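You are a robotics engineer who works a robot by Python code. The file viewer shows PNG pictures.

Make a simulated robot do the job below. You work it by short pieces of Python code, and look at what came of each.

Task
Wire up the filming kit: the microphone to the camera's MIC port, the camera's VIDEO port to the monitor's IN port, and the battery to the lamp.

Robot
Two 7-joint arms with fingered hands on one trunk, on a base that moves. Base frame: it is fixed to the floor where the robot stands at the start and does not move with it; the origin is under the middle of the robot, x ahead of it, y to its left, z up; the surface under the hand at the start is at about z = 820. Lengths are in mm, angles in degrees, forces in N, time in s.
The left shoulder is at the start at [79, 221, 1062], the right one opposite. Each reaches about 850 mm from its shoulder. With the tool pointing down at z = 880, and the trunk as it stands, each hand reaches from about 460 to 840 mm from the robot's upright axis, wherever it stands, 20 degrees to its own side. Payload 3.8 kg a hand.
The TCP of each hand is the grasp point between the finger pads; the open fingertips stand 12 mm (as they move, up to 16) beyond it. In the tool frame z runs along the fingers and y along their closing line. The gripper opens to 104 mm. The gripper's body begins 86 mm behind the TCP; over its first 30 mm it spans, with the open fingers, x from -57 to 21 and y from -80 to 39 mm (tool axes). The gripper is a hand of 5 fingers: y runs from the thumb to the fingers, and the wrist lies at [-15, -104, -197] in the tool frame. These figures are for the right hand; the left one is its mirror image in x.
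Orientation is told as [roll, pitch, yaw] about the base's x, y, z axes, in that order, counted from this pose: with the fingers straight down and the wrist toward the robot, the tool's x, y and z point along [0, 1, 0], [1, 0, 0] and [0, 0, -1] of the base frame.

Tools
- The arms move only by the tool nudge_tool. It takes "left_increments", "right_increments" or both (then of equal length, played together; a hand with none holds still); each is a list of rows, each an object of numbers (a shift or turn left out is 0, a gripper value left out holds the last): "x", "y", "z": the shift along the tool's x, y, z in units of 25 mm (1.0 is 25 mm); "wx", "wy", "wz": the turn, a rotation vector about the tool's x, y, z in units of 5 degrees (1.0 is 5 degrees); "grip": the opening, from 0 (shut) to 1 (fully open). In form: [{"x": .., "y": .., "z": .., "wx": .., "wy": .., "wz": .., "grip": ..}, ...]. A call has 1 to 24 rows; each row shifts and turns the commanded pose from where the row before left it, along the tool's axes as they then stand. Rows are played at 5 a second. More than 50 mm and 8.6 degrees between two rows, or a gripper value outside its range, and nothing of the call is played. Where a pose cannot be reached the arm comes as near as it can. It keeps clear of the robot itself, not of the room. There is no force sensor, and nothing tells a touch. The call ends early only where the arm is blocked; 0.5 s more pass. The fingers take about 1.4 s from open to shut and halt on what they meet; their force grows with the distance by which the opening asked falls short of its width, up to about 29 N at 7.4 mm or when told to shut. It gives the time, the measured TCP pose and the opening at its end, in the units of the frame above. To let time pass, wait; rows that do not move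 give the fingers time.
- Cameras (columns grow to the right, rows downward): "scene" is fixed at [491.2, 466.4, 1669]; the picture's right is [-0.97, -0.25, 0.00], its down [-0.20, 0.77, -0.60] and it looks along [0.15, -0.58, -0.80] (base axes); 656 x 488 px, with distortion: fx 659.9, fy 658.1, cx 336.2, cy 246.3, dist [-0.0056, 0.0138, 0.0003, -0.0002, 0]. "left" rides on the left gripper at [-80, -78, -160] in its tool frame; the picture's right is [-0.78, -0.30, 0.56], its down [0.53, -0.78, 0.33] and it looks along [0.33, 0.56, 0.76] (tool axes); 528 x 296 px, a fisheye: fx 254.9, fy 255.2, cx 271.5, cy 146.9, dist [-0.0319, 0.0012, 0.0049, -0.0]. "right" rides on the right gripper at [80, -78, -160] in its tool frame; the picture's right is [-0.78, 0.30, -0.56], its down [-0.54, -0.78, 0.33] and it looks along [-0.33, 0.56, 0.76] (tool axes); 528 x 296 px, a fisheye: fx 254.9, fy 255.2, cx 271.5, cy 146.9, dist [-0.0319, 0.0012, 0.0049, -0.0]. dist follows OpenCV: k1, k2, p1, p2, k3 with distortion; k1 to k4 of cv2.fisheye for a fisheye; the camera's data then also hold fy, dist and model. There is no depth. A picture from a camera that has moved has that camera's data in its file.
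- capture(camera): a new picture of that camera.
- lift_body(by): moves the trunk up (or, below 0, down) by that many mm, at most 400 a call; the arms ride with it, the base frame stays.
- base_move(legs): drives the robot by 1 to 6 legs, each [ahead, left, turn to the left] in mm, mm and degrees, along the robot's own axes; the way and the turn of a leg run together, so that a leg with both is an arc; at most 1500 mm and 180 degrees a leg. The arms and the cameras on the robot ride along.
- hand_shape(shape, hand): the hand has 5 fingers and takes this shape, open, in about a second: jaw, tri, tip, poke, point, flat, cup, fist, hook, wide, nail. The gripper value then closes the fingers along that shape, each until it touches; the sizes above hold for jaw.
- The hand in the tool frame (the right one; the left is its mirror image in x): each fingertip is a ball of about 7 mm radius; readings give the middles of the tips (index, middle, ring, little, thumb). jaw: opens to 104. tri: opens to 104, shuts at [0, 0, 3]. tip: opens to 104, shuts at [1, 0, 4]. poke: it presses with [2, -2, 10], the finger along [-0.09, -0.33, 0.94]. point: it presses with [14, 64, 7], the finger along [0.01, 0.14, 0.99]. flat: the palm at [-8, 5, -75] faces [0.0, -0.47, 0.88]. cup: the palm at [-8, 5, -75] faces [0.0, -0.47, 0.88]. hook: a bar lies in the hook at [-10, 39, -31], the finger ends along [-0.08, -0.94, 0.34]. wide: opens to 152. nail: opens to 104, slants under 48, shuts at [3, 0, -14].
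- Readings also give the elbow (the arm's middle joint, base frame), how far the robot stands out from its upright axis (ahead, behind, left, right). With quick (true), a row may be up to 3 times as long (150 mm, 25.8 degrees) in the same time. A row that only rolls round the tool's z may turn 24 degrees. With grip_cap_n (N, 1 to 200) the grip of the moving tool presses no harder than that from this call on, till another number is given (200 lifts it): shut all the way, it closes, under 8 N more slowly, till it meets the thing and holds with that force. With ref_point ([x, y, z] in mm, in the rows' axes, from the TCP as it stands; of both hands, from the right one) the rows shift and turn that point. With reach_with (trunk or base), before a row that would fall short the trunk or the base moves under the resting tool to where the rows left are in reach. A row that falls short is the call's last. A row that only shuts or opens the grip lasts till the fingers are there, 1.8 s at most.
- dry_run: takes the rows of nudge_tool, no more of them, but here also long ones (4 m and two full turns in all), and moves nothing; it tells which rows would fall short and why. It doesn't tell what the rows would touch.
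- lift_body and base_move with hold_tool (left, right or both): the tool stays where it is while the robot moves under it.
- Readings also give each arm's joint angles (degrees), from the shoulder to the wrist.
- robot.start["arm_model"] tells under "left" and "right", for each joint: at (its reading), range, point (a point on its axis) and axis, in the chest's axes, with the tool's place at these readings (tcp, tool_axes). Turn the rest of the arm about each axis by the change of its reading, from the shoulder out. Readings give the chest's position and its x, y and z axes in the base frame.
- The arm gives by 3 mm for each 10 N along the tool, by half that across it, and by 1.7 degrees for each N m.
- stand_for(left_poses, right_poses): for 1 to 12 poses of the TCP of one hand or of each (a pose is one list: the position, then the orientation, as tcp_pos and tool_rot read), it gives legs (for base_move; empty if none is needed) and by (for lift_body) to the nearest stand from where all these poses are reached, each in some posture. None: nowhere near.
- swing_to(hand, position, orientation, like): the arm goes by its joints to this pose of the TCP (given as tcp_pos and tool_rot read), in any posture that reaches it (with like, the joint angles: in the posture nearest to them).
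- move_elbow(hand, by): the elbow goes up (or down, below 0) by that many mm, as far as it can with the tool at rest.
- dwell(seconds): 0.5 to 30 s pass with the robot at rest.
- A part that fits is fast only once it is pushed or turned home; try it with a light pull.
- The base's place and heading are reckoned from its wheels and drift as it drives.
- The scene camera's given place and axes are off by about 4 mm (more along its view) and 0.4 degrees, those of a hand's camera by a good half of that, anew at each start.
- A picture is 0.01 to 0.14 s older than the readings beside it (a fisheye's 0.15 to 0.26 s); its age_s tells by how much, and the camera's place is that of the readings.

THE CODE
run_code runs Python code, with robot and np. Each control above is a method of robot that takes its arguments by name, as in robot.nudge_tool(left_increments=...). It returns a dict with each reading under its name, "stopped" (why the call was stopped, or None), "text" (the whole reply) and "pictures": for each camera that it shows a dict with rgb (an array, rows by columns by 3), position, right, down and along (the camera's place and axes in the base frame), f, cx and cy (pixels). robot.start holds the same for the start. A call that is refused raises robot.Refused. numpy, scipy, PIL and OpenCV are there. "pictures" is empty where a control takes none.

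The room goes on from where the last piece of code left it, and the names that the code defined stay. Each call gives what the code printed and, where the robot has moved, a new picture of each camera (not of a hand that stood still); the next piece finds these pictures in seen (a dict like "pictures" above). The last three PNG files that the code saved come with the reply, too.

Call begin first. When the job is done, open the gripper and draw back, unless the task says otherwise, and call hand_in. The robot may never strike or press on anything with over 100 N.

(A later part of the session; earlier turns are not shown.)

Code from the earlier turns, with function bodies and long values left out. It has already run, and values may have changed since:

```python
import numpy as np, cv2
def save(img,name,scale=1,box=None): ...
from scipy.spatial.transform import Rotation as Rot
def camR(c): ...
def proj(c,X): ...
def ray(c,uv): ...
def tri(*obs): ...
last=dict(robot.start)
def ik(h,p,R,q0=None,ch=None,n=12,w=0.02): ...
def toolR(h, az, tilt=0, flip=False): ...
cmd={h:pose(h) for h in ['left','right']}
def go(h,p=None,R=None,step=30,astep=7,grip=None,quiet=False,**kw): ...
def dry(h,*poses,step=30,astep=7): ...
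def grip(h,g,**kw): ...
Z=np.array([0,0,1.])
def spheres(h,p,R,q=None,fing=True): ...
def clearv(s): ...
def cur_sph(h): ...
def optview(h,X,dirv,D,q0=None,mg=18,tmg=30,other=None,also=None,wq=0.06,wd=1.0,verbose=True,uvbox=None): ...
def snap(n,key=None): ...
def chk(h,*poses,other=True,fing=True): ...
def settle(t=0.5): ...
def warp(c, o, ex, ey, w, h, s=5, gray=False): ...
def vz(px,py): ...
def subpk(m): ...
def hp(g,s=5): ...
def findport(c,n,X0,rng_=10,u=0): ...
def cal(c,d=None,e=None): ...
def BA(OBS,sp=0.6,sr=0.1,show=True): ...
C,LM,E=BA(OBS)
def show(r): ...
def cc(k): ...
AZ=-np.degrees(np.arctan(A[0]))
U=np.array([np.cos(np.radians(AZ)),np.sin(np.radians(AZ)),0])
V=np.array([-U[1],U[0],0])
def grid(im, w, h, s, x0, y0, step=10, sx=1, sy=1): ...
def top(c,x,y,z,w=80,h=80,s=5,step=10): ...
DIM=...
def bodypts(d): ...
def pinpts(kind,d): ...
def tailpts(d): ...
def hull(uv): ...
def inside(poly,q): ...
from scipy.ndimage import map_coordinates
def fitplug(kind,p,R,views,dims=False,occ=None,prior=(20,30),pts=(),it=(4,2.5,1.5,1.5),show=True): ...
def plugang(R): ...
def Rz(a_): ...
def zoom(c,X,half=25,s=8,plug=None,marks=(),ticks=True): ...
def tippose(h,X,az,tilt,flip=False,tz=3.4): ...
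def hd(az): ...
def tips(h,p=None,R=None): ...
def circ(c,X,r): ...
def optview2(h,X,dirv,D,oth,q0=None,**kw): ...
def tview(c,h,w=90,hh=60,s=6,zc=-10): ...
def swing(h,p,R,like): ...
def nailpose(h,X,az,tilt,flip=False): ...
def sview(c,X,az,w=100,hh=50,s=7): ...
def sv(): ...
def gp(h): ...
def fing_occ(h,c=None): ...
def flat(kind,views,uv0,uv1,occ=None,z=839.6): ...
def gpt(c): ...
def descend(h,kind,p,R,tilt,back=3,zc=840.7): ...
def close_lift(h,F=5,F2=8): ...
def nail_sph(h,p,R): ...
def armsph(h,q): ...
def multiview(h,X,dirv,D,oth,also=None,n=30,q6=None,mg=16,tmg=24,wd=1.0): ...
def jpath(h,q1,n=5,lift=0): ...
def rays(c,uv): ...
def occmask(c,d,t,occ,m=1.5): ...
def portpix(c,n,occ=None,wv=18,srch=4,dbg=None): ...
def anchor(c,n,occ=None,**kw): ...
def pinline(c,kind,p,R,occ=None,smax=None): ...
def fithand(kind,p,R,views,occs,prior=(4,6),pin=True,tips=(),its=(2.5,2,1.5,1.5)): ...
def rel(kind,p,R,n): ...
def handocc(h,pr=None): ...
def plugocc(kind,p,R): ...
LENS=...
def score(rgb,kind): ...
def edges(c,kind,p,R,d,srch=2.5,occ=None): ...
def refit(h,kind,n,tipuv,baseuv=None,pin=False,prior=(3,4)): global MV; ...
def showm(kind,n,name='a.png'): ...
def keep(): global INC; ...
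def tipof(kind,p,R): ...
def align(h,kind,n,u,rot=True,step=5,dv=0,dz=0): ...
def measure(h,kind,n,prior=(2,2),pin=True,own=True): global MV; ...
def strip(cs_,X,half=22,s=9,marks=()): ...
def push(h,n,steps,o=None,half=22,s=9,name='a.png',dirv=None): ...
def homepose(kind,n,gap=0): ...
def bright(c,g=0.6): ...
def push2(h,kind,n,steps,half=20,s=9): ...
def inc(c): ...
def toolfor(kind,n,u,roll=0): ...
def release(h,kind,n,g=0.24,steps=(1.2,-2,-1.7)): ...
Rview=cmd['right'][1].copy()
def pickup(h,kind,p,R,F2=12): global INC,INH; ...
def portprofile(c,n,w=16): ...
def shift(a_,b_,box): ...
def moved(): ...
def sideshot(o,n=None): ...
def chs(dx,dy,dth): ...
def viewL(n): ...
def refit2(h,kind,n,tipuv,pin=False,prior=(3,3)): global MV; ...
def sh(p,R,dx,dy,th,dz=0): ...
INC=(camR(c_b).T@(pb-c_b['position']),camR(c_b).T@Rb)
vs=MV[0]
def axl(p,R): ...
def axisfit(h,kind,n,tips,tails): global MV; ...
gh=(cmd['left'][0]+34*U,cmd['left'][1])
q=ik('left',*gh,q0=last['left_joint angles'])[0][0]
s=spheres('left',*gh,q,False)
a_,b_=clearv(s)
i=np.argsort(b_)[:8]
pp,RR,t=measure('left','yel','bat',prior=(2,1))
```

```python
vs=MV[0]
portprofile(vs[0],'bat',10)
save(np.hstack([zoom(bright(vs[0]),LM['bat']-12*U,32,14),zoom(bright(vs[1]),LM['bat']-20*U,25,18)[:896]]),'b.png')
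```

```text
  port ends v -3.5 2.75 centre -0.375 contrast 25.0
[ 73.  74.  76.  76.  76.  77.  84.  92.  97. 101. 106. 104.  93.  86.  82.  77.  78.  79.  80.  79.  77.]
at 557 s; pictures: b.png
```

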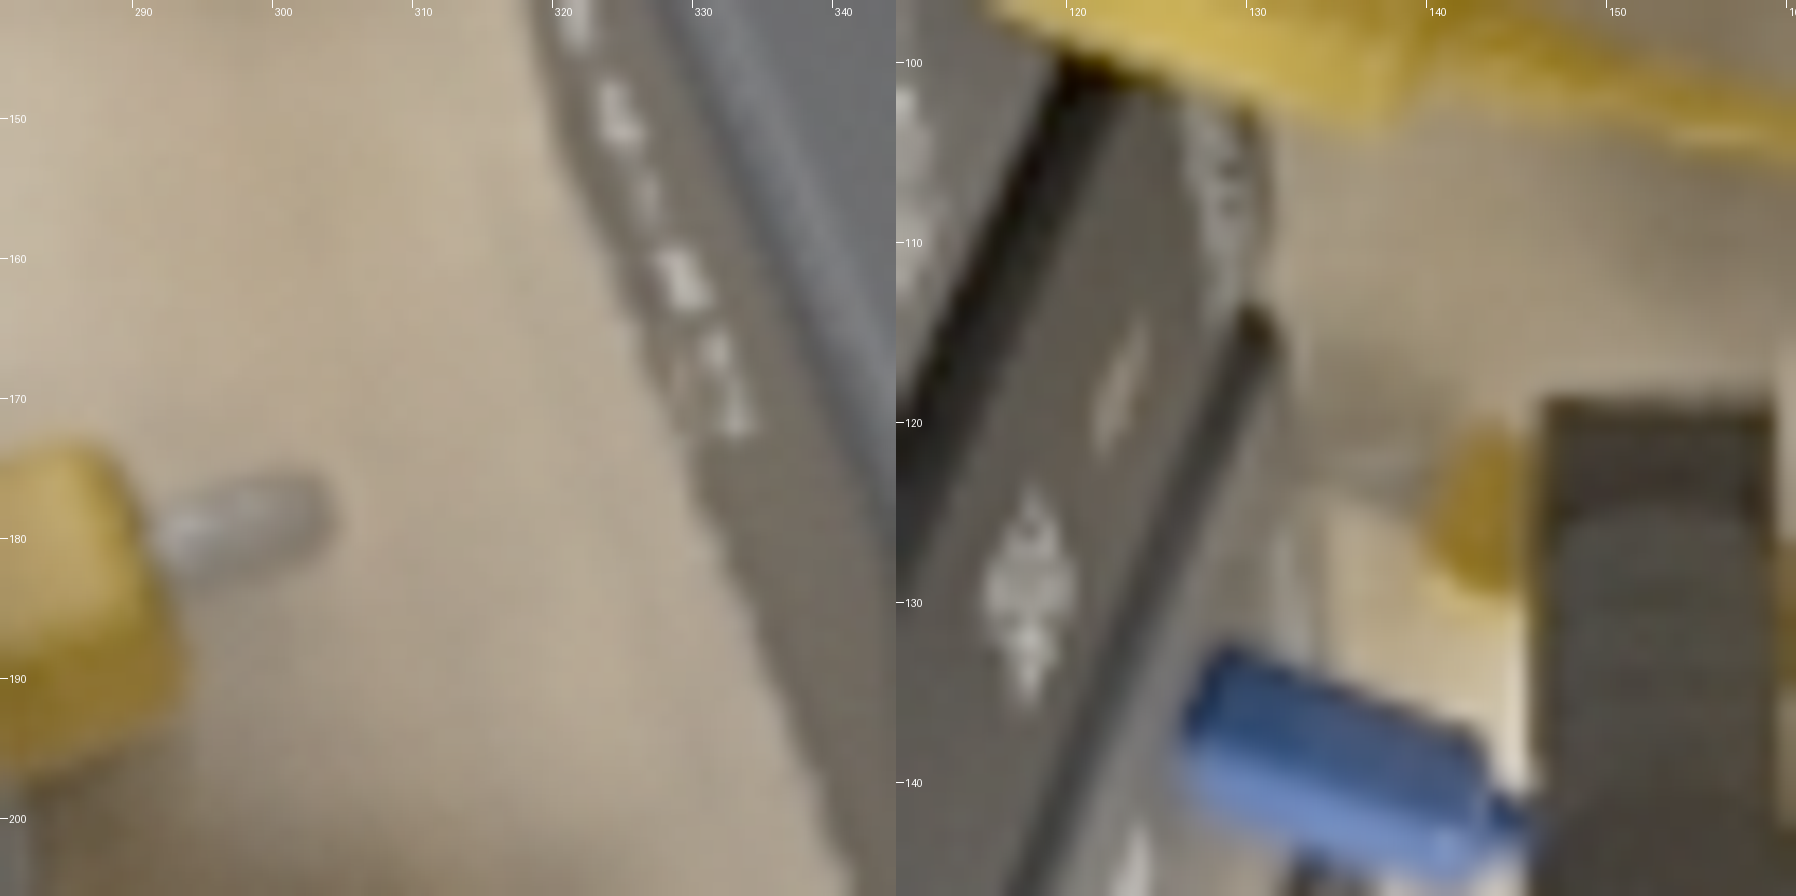

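```python
def topprof(c,z=912):
    g=c['rgb'].astype(np.float32).mean(2); v_=np.arange(-45,45,.25); o=[]
    for u_ in np.arange(6,30,2.):
        uv=proj(c,[np.array([*(LM['bat']+U*u_+V*k)[:2],z]) for k in v_]); o.append(map_coordinates(g,[uv[:,1],uv[:,0]],order=1))
    return v_,np.gradient(np.log(np.mean(o,0)+5))
cA=MV[0][0]; rawA=cal(snap('left')); OFF=cA['position']-rawA['position']; print('OFF',OFF)
vA,gA=topprof(cA)
def own_anch():
    c=cal(snap('left')); c['position']=c['position']+OFF
    _,g=topprof(c); sc=[np.sum(np.roll(g,-k)[20:-20]*gA[20:-20]) for k in range(-12,13)]; k=int(np.argmax(sc)); 
    dv=(k-12+(0.5*(sc[k-1]-sc[k+1])/(sc[k-1]-2*sc[k]+sc[k+1]) if 0<k<24 else 0))*.25
    print('  top-edge shift v',round(dv,2),'corr',round(max(sc)/np.sqrt(np.sum(g[20:-20]**2)*np.sum(gA[20:-20]**2)),2)); return c,dv
def measure3(prior=(1,.7),use=True):
    global MV
    c,dv=own_anch()
    if use: c['position']=c['position']-dv*V
    p0=c['position']+camR(c)@INC[0];Ra=camR(c)@INC[1]; ho=handocc('left'); occ=np.vstack([ho,plugocc('yel',p0,Ra),LENS])
    vs=[c,anchor(cal(snap('right')),'bat',occ)]
    print('  by own view only:'); rel('yel',p0,Ra,'bat')
    pp,RR=fithand('yel',p0,Ra,vs,[np.vstack([ho,LENS])]*2,prior,pin=True); MV=(vs,pp,RR); t=rel('yel',pp,RR,'bat'); showm('yel','bat'); return pp,RR,t
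align('left','yel','bat',-8,rot=False,dv=-0.2,step=3); pp,RR,t=measure3()
```

```text
OFF [-1.6 -2.9 -1.6]
left at [ 702.2 -165.5  849.6] [-19.6  -1.8  85. ] err [-0.4  1.1 -2.2] [ 0.   0.2 -0.1] gap 6.0 q [ 135.    0. -107.   58.   76. -106.  140.]
  top-edge shift v 0.73 corr 0.99
  anchor right [0.79, 0.5] 0.9
  by own view only:
  tip u,v,z [-7.0, 0.3, -1.7]  yaw/pitch/roll [0.1, -0.2, -9.7]
  fit n [22, 0] [5, 2] rms 1.52
  tip u,v,z [-6.43, 2.85, -2.93]  yaw/pitch/roll [4.4, -0.1, -9.5]
at 559 s; pictures: scene, left, a.png
```

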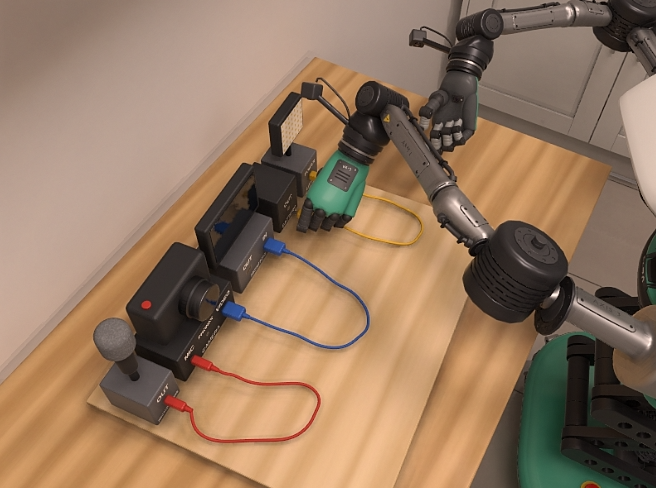

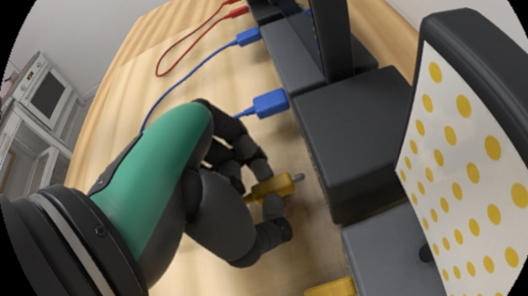

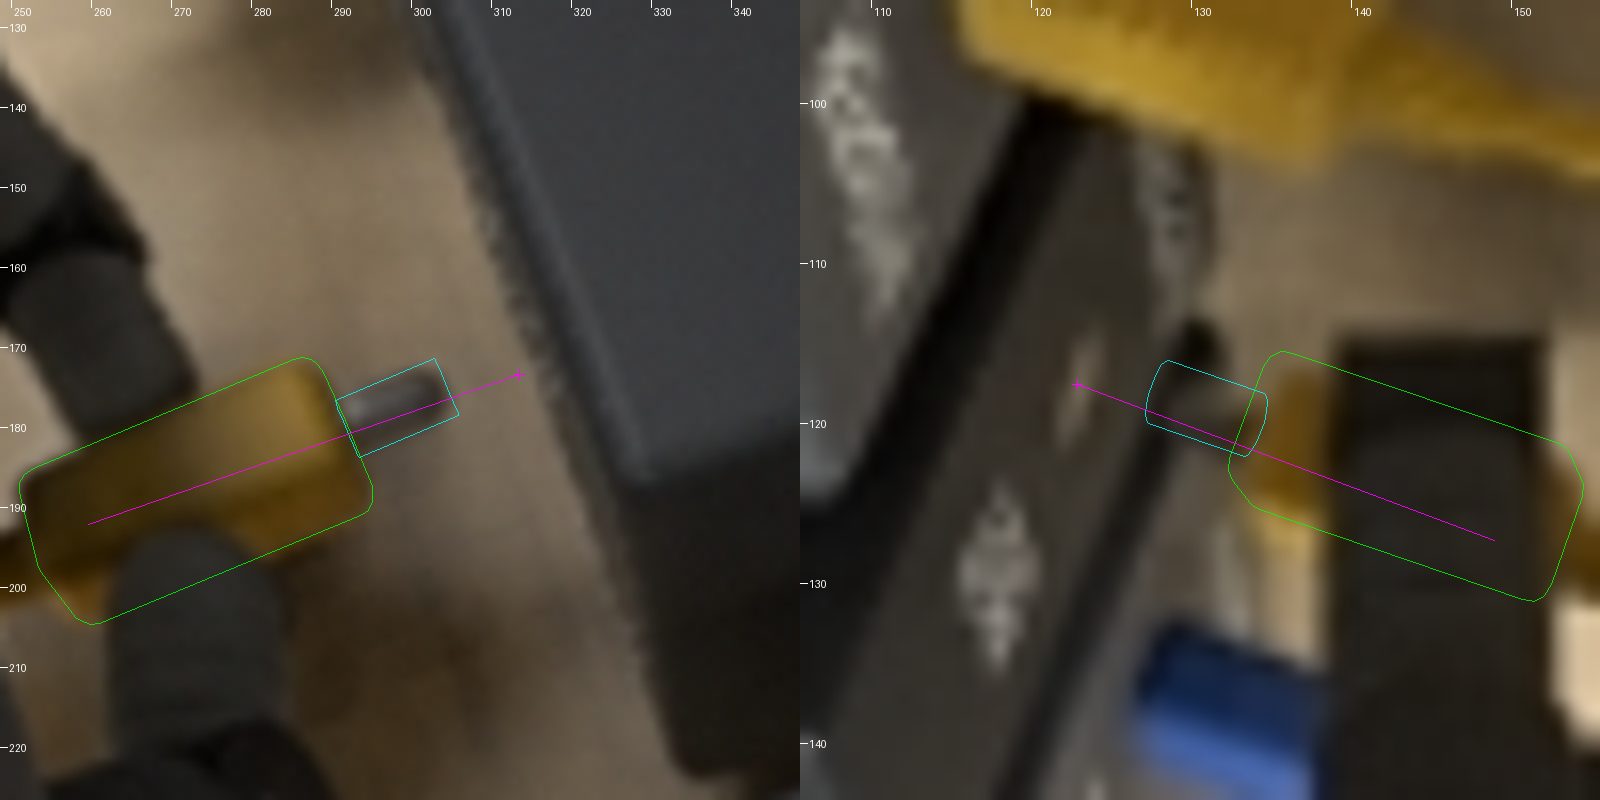

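```python
vs=MV[0]; c=vs[0]; p0=c['position']+camR(c)@INC[0];Ra=camR(c)@INC[1]
ray0=(p0-c['position'])/np.linalg.norm(p0-c['position'])
ax=np.array([LM['bat'],LM['bat']-50*U])
def enh(c,g=0.55):
    o=dict(c); o['rgb']=(255*np.clip(c['rgb']/200.,0,1)**g).astype(np.uint8); return o
row=[zoom(enh(vs[1]),p0+8*U,22,14,('yel',p0-ray0*k,Ra),marks=[ax]) for k in (0,1.5)]+[zoom(enh(vs[1]),p0+8*U,22,14)]
for k in (0,1.5): rel('yel',p0-ray0*k,Ra,'bat')
save(np.hstack(row),'a.png'); save(zoom(enh(c),p0+10*U,40,10,('yel',p0,Ra),marks=[ax]),'b.png')
```

```text
tip u,v,z [-7.0, 0.3, -1.7]  yaw/pitch/roll [0.1, -0.2, -9.7]
  tip u,v,z [-6.77, -0.36, -0.37]  yaw/pitch/roll [0.1, -0.2, -9.7]
at 559 s; pictures: a.png, b.png
```

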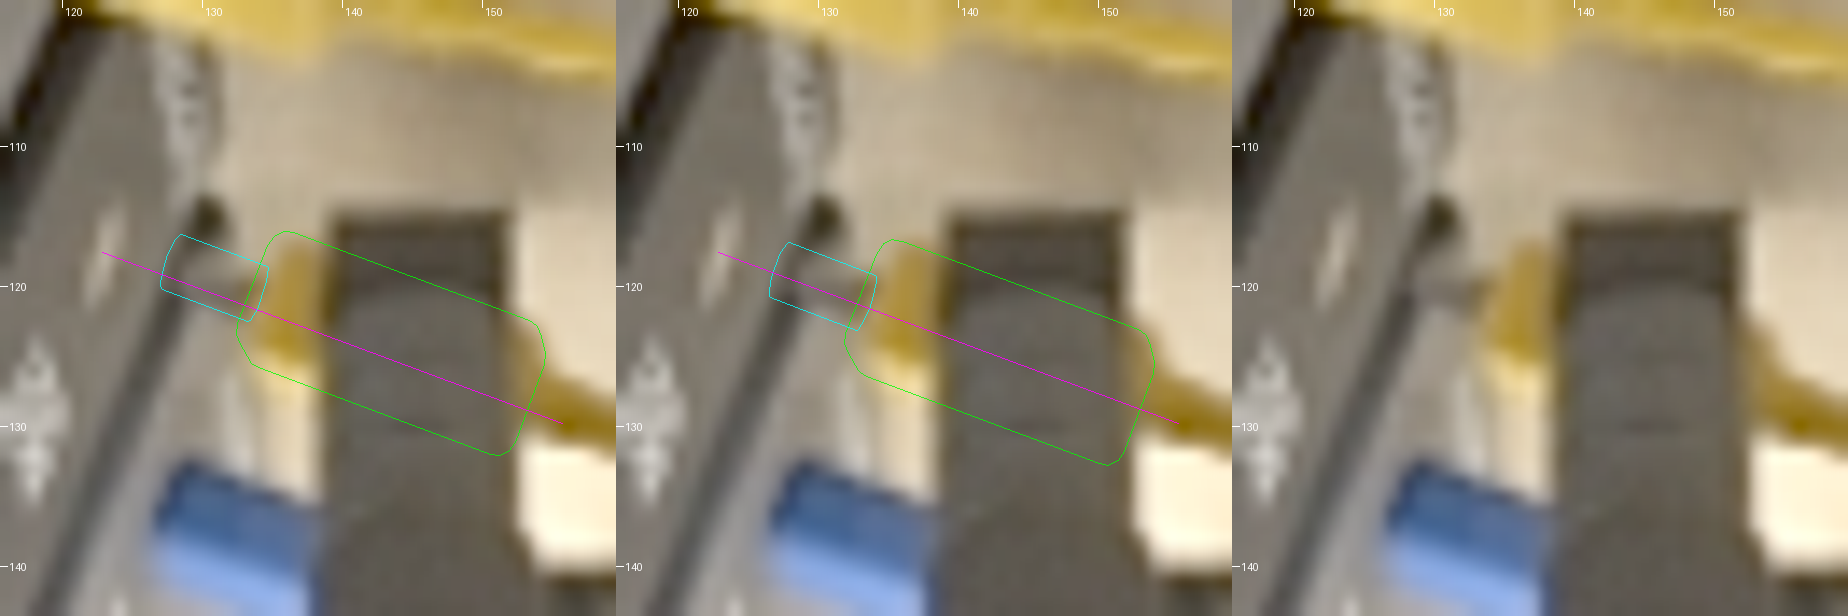

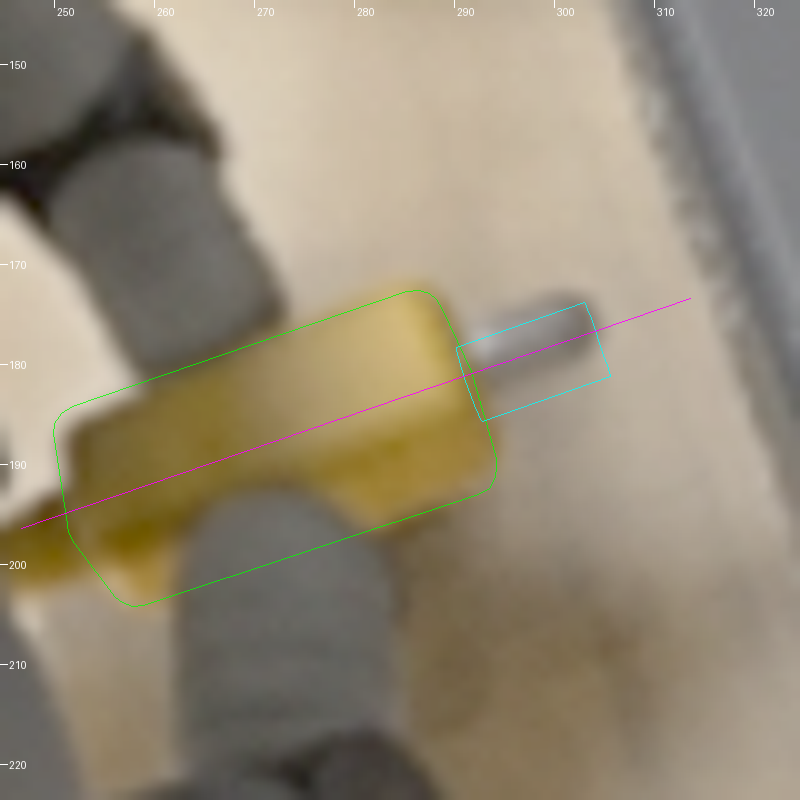

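```python
print(last['left_fingertips'][0],last['left_fingertips'][4])
MV=(vs,p0,Ra)
pp,RR,t=axisfit('left','yel','bat',[(303.7,175.9),(127.6,119.2)],[(246.5,198.5),(155.5,128.9)])
keep(); align('left','yel','bat',-5,step=2); settle(0.6)
def look():
    global MV
    c,dv=own_anch(); c['position']=c['position']-dv*V
    p0=c['position']+camR(c)@INC[0];Ra=camR(c)@INC[1]; s_=sideshot('right'); MV=([c,s_],p0,Ra); rel('yel',p0,Ra,'bat'); print(last['left_fingertips'][0],last['left_fingertips'][4])
    save(np.vstack([np.hstack([zoom(enh(c),p0+8*U,35,10,('yel',p0,Ra),marks=[ax]),zoom(enh(s_),p0+8*U,25,14,('yel',p0,Ra),marks=[ax])]),np.hstack([zoom(enh(c),p0+8*U,35,10),zoom(enh(s_),p0+8*U,25,14)])]),'a.png')
look()
```

```text
[-2.9, 8.6, -13.3] [-2.7, -13.3, -14.7]
tri err [array([-0.,  0.]), array([-0., -0.])]
  tip u,v,z [-7.05, 1.07, -0.59]  yaw/pitch/roll [3.0, 0.1, -9.7]
left at [ 704.6 -165.3  850.6] [-19.5  -1.9  82.3] err [-0.2  1.4 -1.8] [0.1 0.2 0.3] gap 6.1 q [ 135.    2. -106.   59.   76. -104.  139.]
  top-edge shift v 0.55 corr 0.99
  tip u,v,z [-6.47, -0.26, 1.06]  yaw/pitch/roll [0.4, -0.1, -9.6]
[-2.9, 8.6, -13.3] [-2.7, -13.3, -14.7]
at 561 s; pictures: scene, a.png
```

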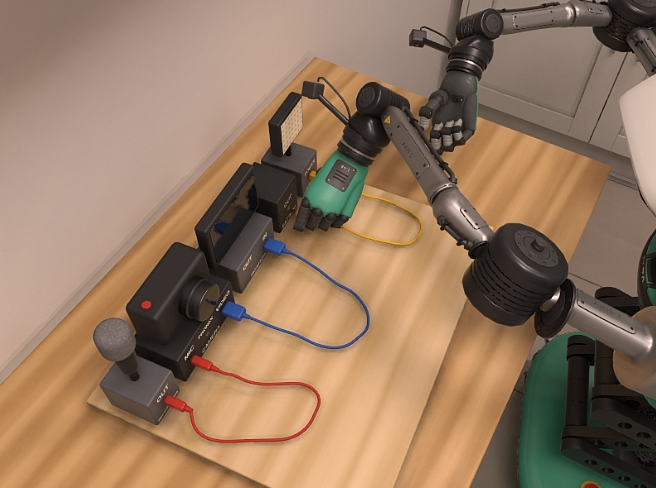

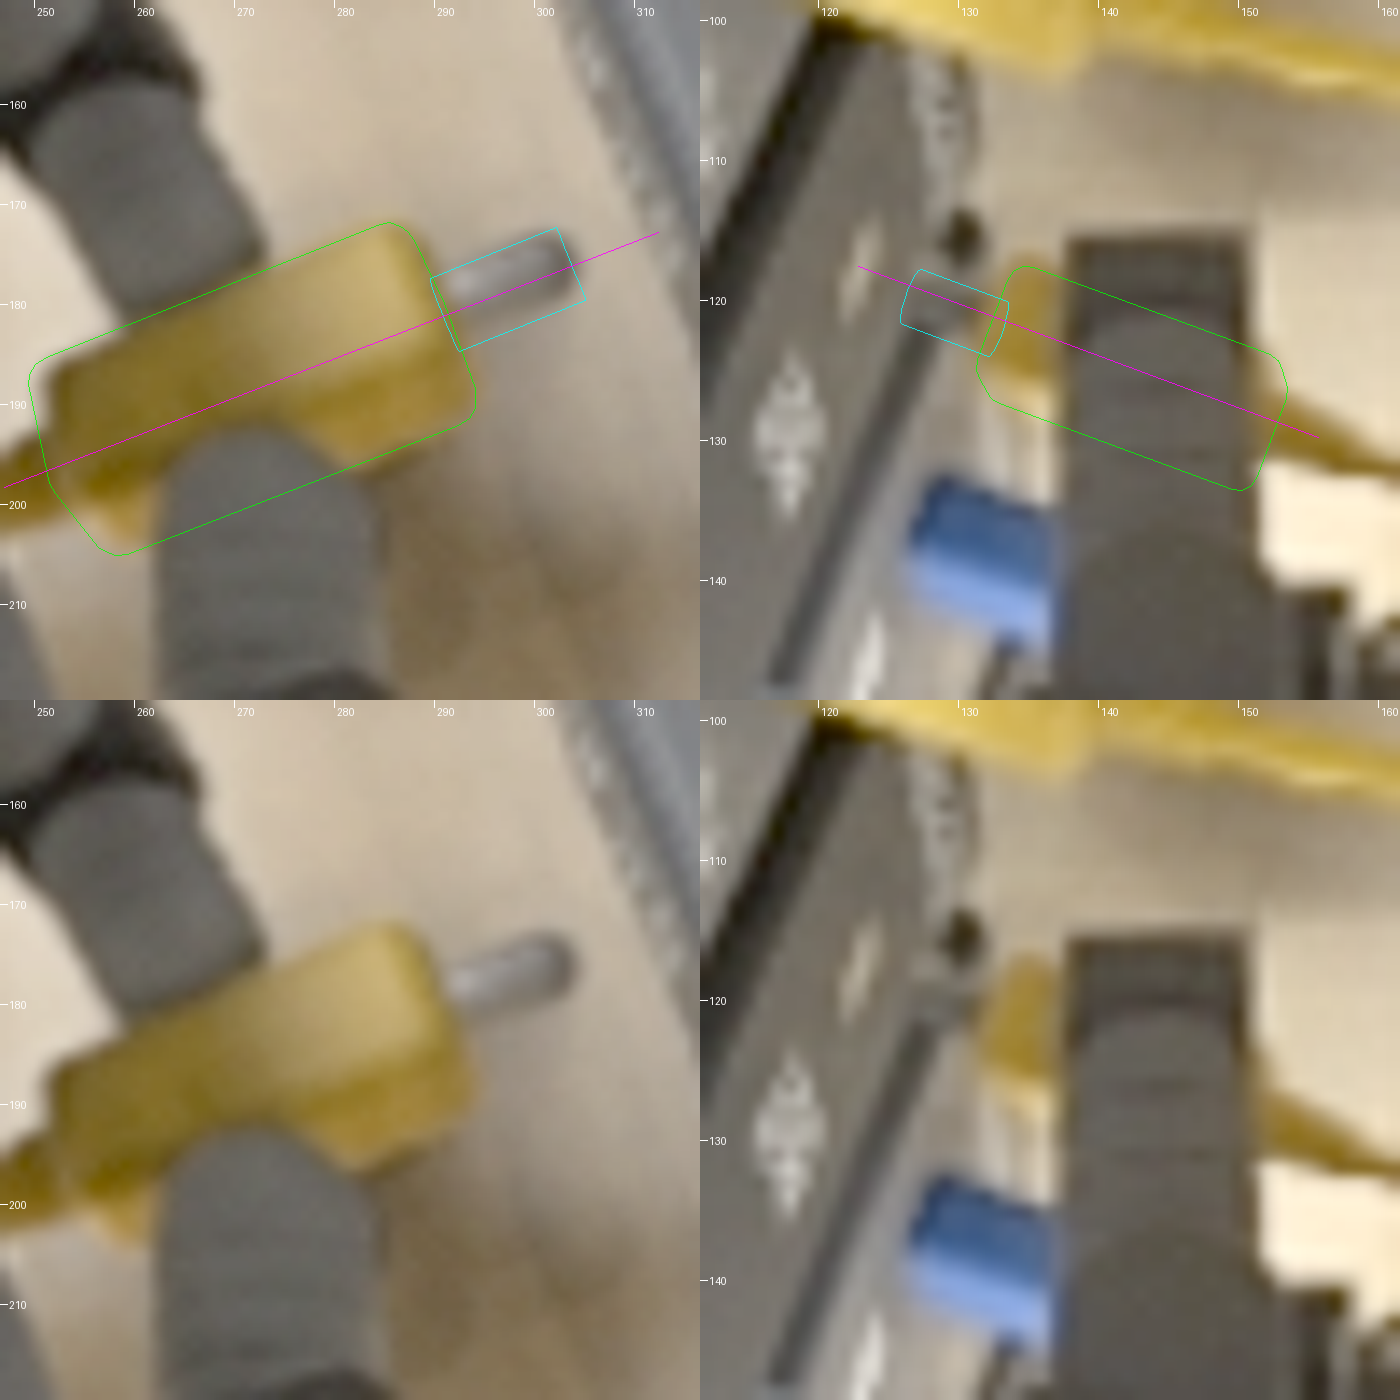

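```python
go('left',cmd['left'][0]-0.4*Z,step=2,quiet=True)
push2('left','yel','bat',[3,3,3,2])
```

```text
step 3 err u,v,z [-1.1  2.1 -1.9] rot [0.1 0.2 0.4] gap 6.1 [-2.9, 8.6, -13.3] [-2.7, -13.3, -14.7]
step 3 err u,v,z [ 0.6  1.5 -0.9] rot [0.1 0.2 0.4] gap 6.1 [-2.9, 8.6, -13.3] [-2.7, -13.3, -14.7]
step 3 err u,v,z [-2.5  1.4 -0.7] rot [ 0.1  0.1 -0. ] gap 6.5 [-3.4, 8.7, -13.3] [-2.7, -13.3, -14.7]
step 2 err u,v,z [-1.6  1.  -1.2] rot [ 0.1  0.2 -0.1] gap 6.5 [-3.4, 8.7, -13.3] [-2.7, -13.3, -14.7]
at 567 s; pictures: scene, left, a.png
```

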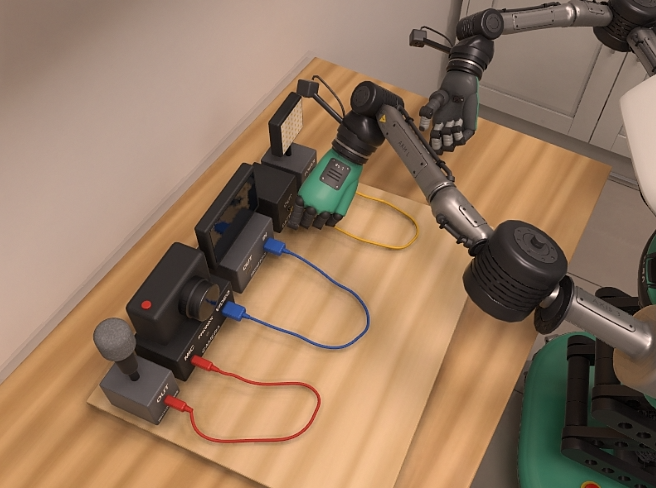

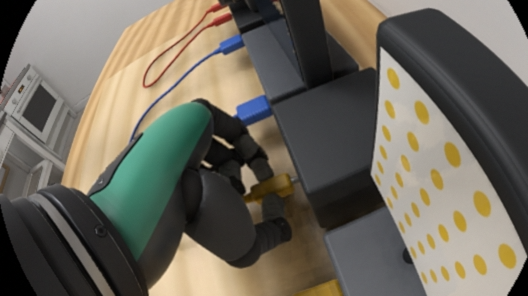

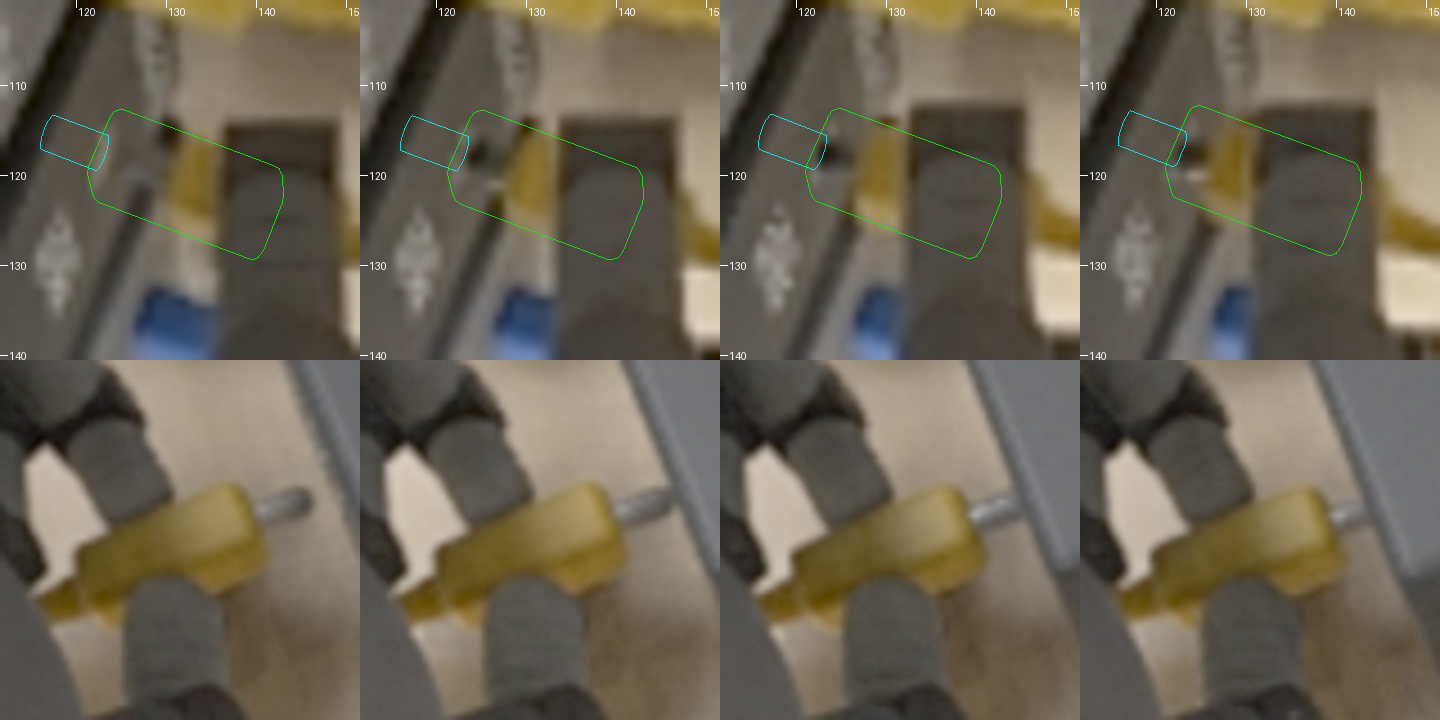

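```python
grip('left',0.0,grip_cap_n=29); settle(0.8)
push2('left','yel','bat',[1.5,1.5,1.5,1.5])
```

```text
left gap 6.2 [[-3.1, 8.6, -12.9], [9.1, -1.7, -58.5], [25.9, -4.5, -65.8], [36.8, -6.3, -71.3], [-3.0, -14.4, -14.2]]
step 1.5 err u,v,z [-2.   0.3 -0.9] rot [ 0.1  0.2 -0.1] gap 5.9 [-3.1, 8.6, -12.9] [-3.0, -14.4, -14.2]
step 1.5 err u,v,z [-2.4  2.2 -0.7] rot [ 0.1  0.2 -0. ] gap 5.9 [-2.3, 9.8, -13.3] [-3.0, -14.4, -14.2]
step 1.5 err u,v,z [-4.2  1.6 -0.9] rot [ 0.1  0.2 -0. ] gap 5.9 [-2.3, 9.8, -13.3] [-3.0, -14.4, -14.2]
step 1.5 err u,v,z [-2.5  0.9 -0.8] rot [ 0.1  0.1 -0. ] gap 5.8 [-2.3, 9.8, -13.3] [-3.0, -14.4, -14.2]
at 572 s; pictures: scene, left, a.png
```

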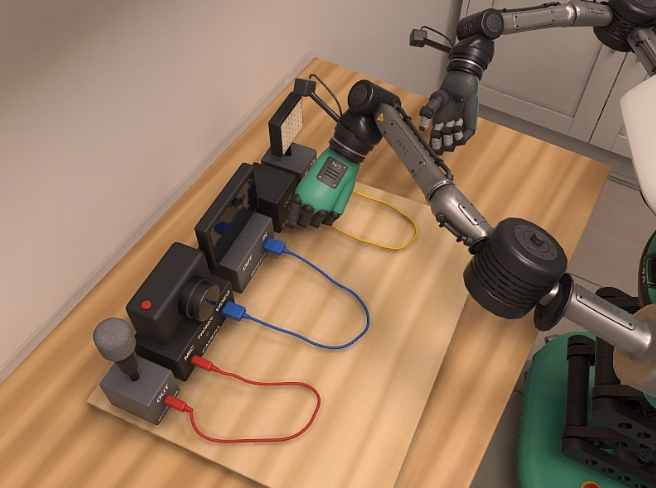

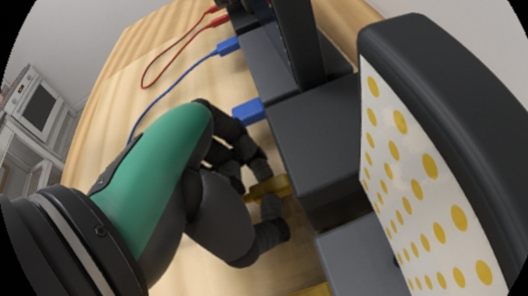

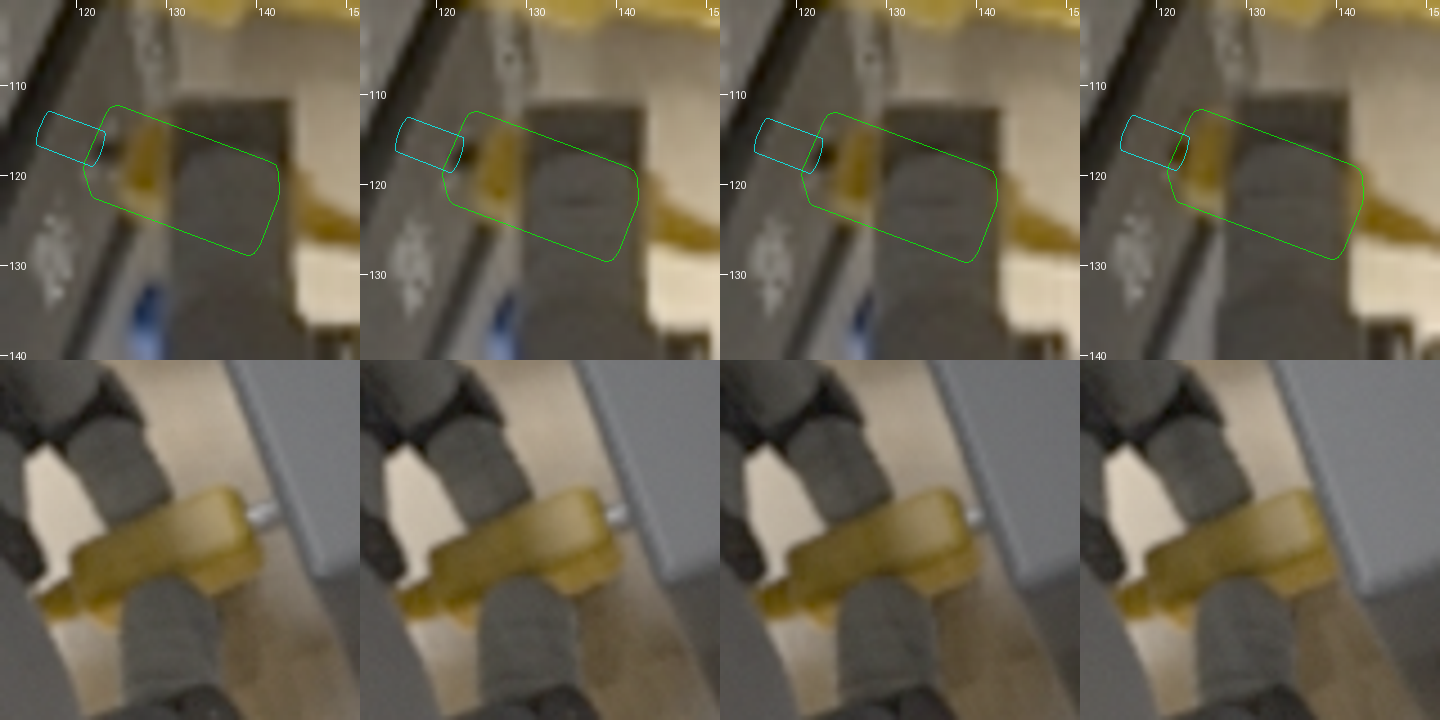

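```python
release('left','yel','bat',g=0.25,steps=(1.3,-2.4,-1.6,-1.3)); moved()
```

```text
step 1.3 err u,v,z [-1.9 -0.2 -1.4] rot [ 0.1  0.1 -0.1] gap 5.8 [-2.3, 9.8, -13.3] [-3.0, -14.4, -14.2]
step -2.4 err u,v,z [0.  0.3 0.4] rot [ 0.   0.2 -0.1] gap 5.9 [-3.9, 9.1, -13.2] [-3.0, -14.4, -14.2]
step -1.6 err u,v,z [-0.4  0.8 -1.5] rot [ 0.1  0.2 -0.2] gap 5.8 [-3.9, 9.1, -13.2] [-4.4, -13.7, -13.8]
step -1.3 err u,v,z [ 0.9  0.8 -1.4] rot [ 0.1  0.2 -0.2] gap 5.6 [-3.9, 9.1, -13.2] [-4.4, -13.7, -13.8]
left gap 25.9 [[-3.1, 20.2, -14.3], [8.3, -4.1, -48.4], [25.4, -8.3, -56.7], [36.8, -7.5, -64.5], [-1.6, -21.5, -15.2]]
left at [ 709.1 -166.7  871.2] [-19.6  -1.9  82. ] err [-1.6  1.  -0.8] [ 0.1  0.1 -0. ] gap 26.0 q [ 134.    0. -102.   56.   72. -106.  135.]
left at [ 676.  -160.9  887.2] [-19.6  -1.9  82. ] err [-0.2  1.2  0.2] [ 0.1  0.1 -0. ] gap 26.0 q [ 136.    6. -100.   68.   73. -111.  140.]
{'redbtn': (np.float64(-0.06), np.float64(-0.04), 1.0), 'michead': (np.float64(-0.07), np.float64(-0.01), 1.0), 'camtop': (np.float64(-0.06), np.float64(-0.04), 1.0), 'boardcorner': (np.float64(-0.04), np.float64(-0.0), 1.0), 'lamp': (np.float64(-0.05), np.float64(-0.05), 1.0), 'table': (np.float64(-0.05), np.float64(0.15), 0.68), 'montop': (np.float64(-0.06), np.float64(-0.06), 0.98)}
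at 581 s; pictures: scene, left, a.png
```

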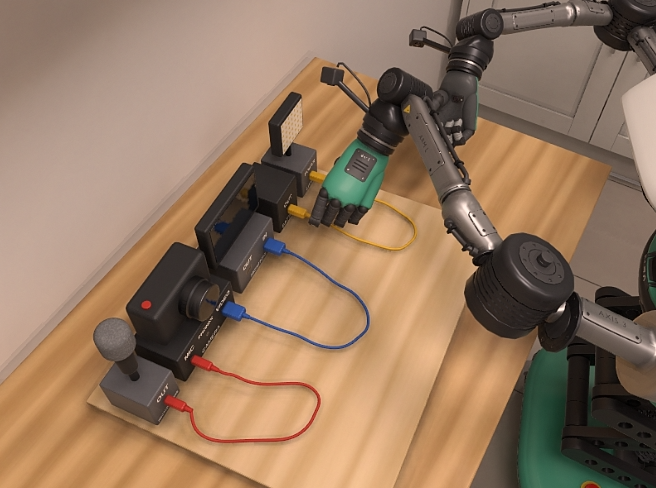

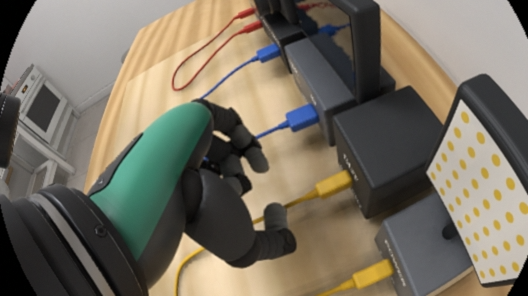

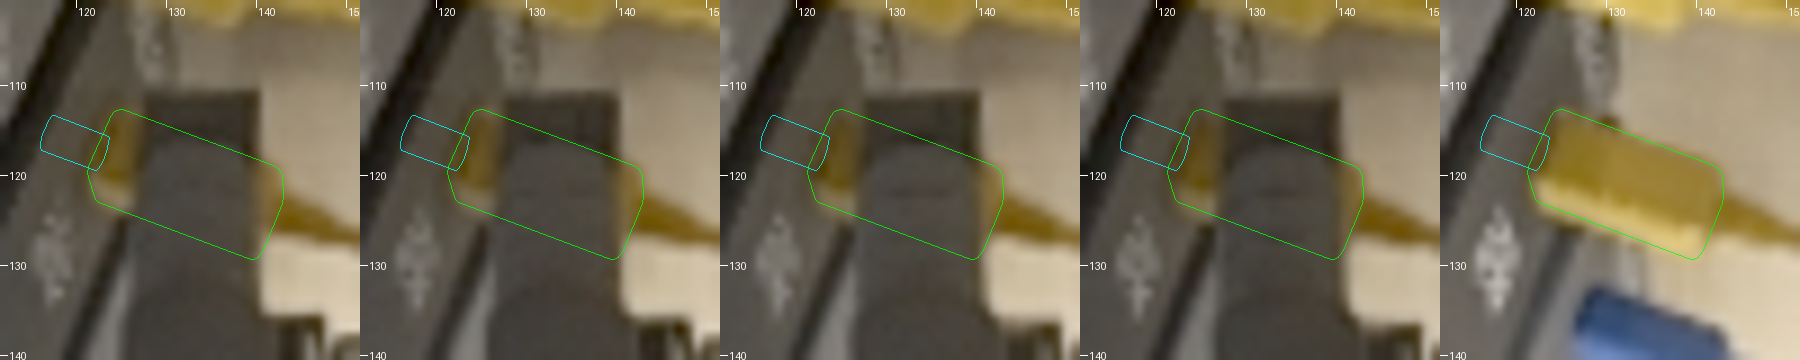

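```python
chk('right',(np.array([520,-400,1000.]),Rview),fing=False)
go('right',np.array([535,-370,955.]),step=20); go('right',np.array([520,-400,1000.]),step=20)
Rl=toolR('left',AZ,24)
w1=(np.array([650,-130,940.]),Rl); w2=(np.array([670,40,945.]),Rl); w3=(np.array([690,190,950.]),Rl)
chk('left',w1,w2,w3,fing=False); dry('left',w1,w2,w3)
```

```text
seg table/dev/other [ 62. 177.  68.] ikerr 0.0 jmargin 18 q [126.  81. -78. 107. 146. -74. 142.]
right at [ 534.9 -369.1  956.2] [-116.8   76.5  137.9] err [-0.1  0.9  1.2] [ 0.2  0.2 -0.2] gap 26.5 q [125.  79. -84. 111. 144. -65. 139.]
right at [ 520.3 -400.2 1001.4] [-116.8   76.5  137.9] err [ 0.3 -0.2  1.4] [ 0.2  0.2 -0.2] gap 26.5 q [128.  81. -80. 108. 147. -73. 142.]
  seg table/dev/other [ 83.  68. 118.] ikerr 0.0 jmargin 5 q [ 146.   16. -102.   81.   79. -109.  144.]
  seg table/dev/other [109.  84. 171.] ikerr 0.0 jmargin 8 q [ 149.   40. -107.   90.   73. -102.  129.]
  seg table/dev/other [114.  84. 330.] ikerr 0.0 jmargin 14 q [ 144.   54. -101.   82.   63.  -95.  110.]
at 584 s; pictures: scene, right
```

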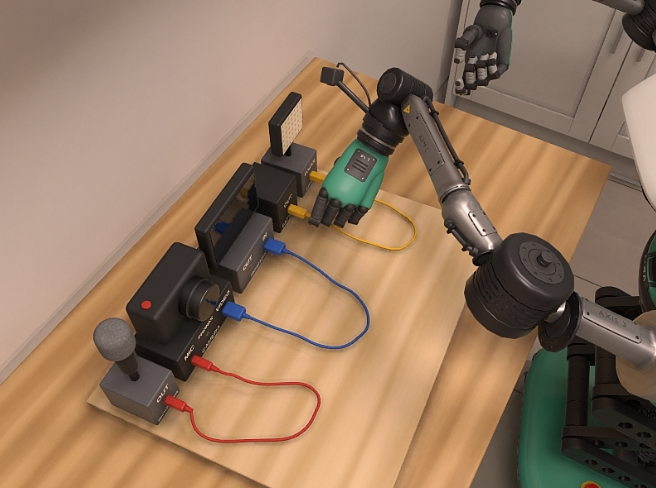

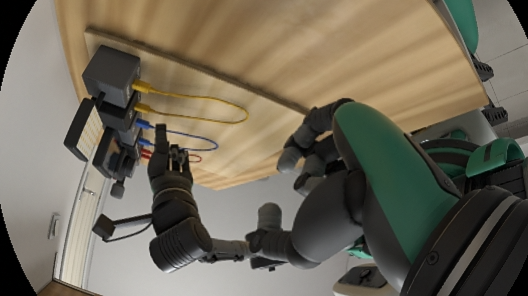

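```python
shots=[]
for w in (w1,w2,w3):
    go('left',*w,step=25); settle(0.6); c=cal(snap('left')); c['position']=c['position']+np.array([-0.5,-3.2,0]); shots.append(c)
T=[]
for n,k,i in (('mic','red',2),('MIC','red',2),('VID','blue',1),('IN','blue',1),('bat','yel',0),('lamp','yel',0)):
    c=shots[i]; T.append(zoom(enh(c,0.7),LM[n]-5*U,40,7,ticks=False))
save(np.vstack([np.hstack(T[:3]),np.hstack(T[3:])]),'a.png')
save(np.vstack([s_['rgb'] for s_ in shots]),'b.png',2)
```

```text
left at [ 648.  -127.7  940.6] [-24.   -0.1  80.6] err [-2.   2.3  0.6] [ 0.1 -0.  -0.2] gap 26.0 q [ 148.   16. -104.   82.   82. -108.  144.]
left at [669.7  42.3 944. ] [-24.   -0.1  80.7] err [-0.3  2.3 -1. ] [ 0.1 -0.  -0.1] gap 26.0 q [ 151.   40. -110.   90.   74. -100.  130.]
left at [689.  192.3 950.3] [-24.   -0.1  80.7] err [-1.   2.3  0.3] [ 0.1 -0.  -0.1] gap 26.0 q [ 153.   53. -113.   83.   69.  -91.  111.]
at 590 s; pictures: scene, left, a.png, b.png
```

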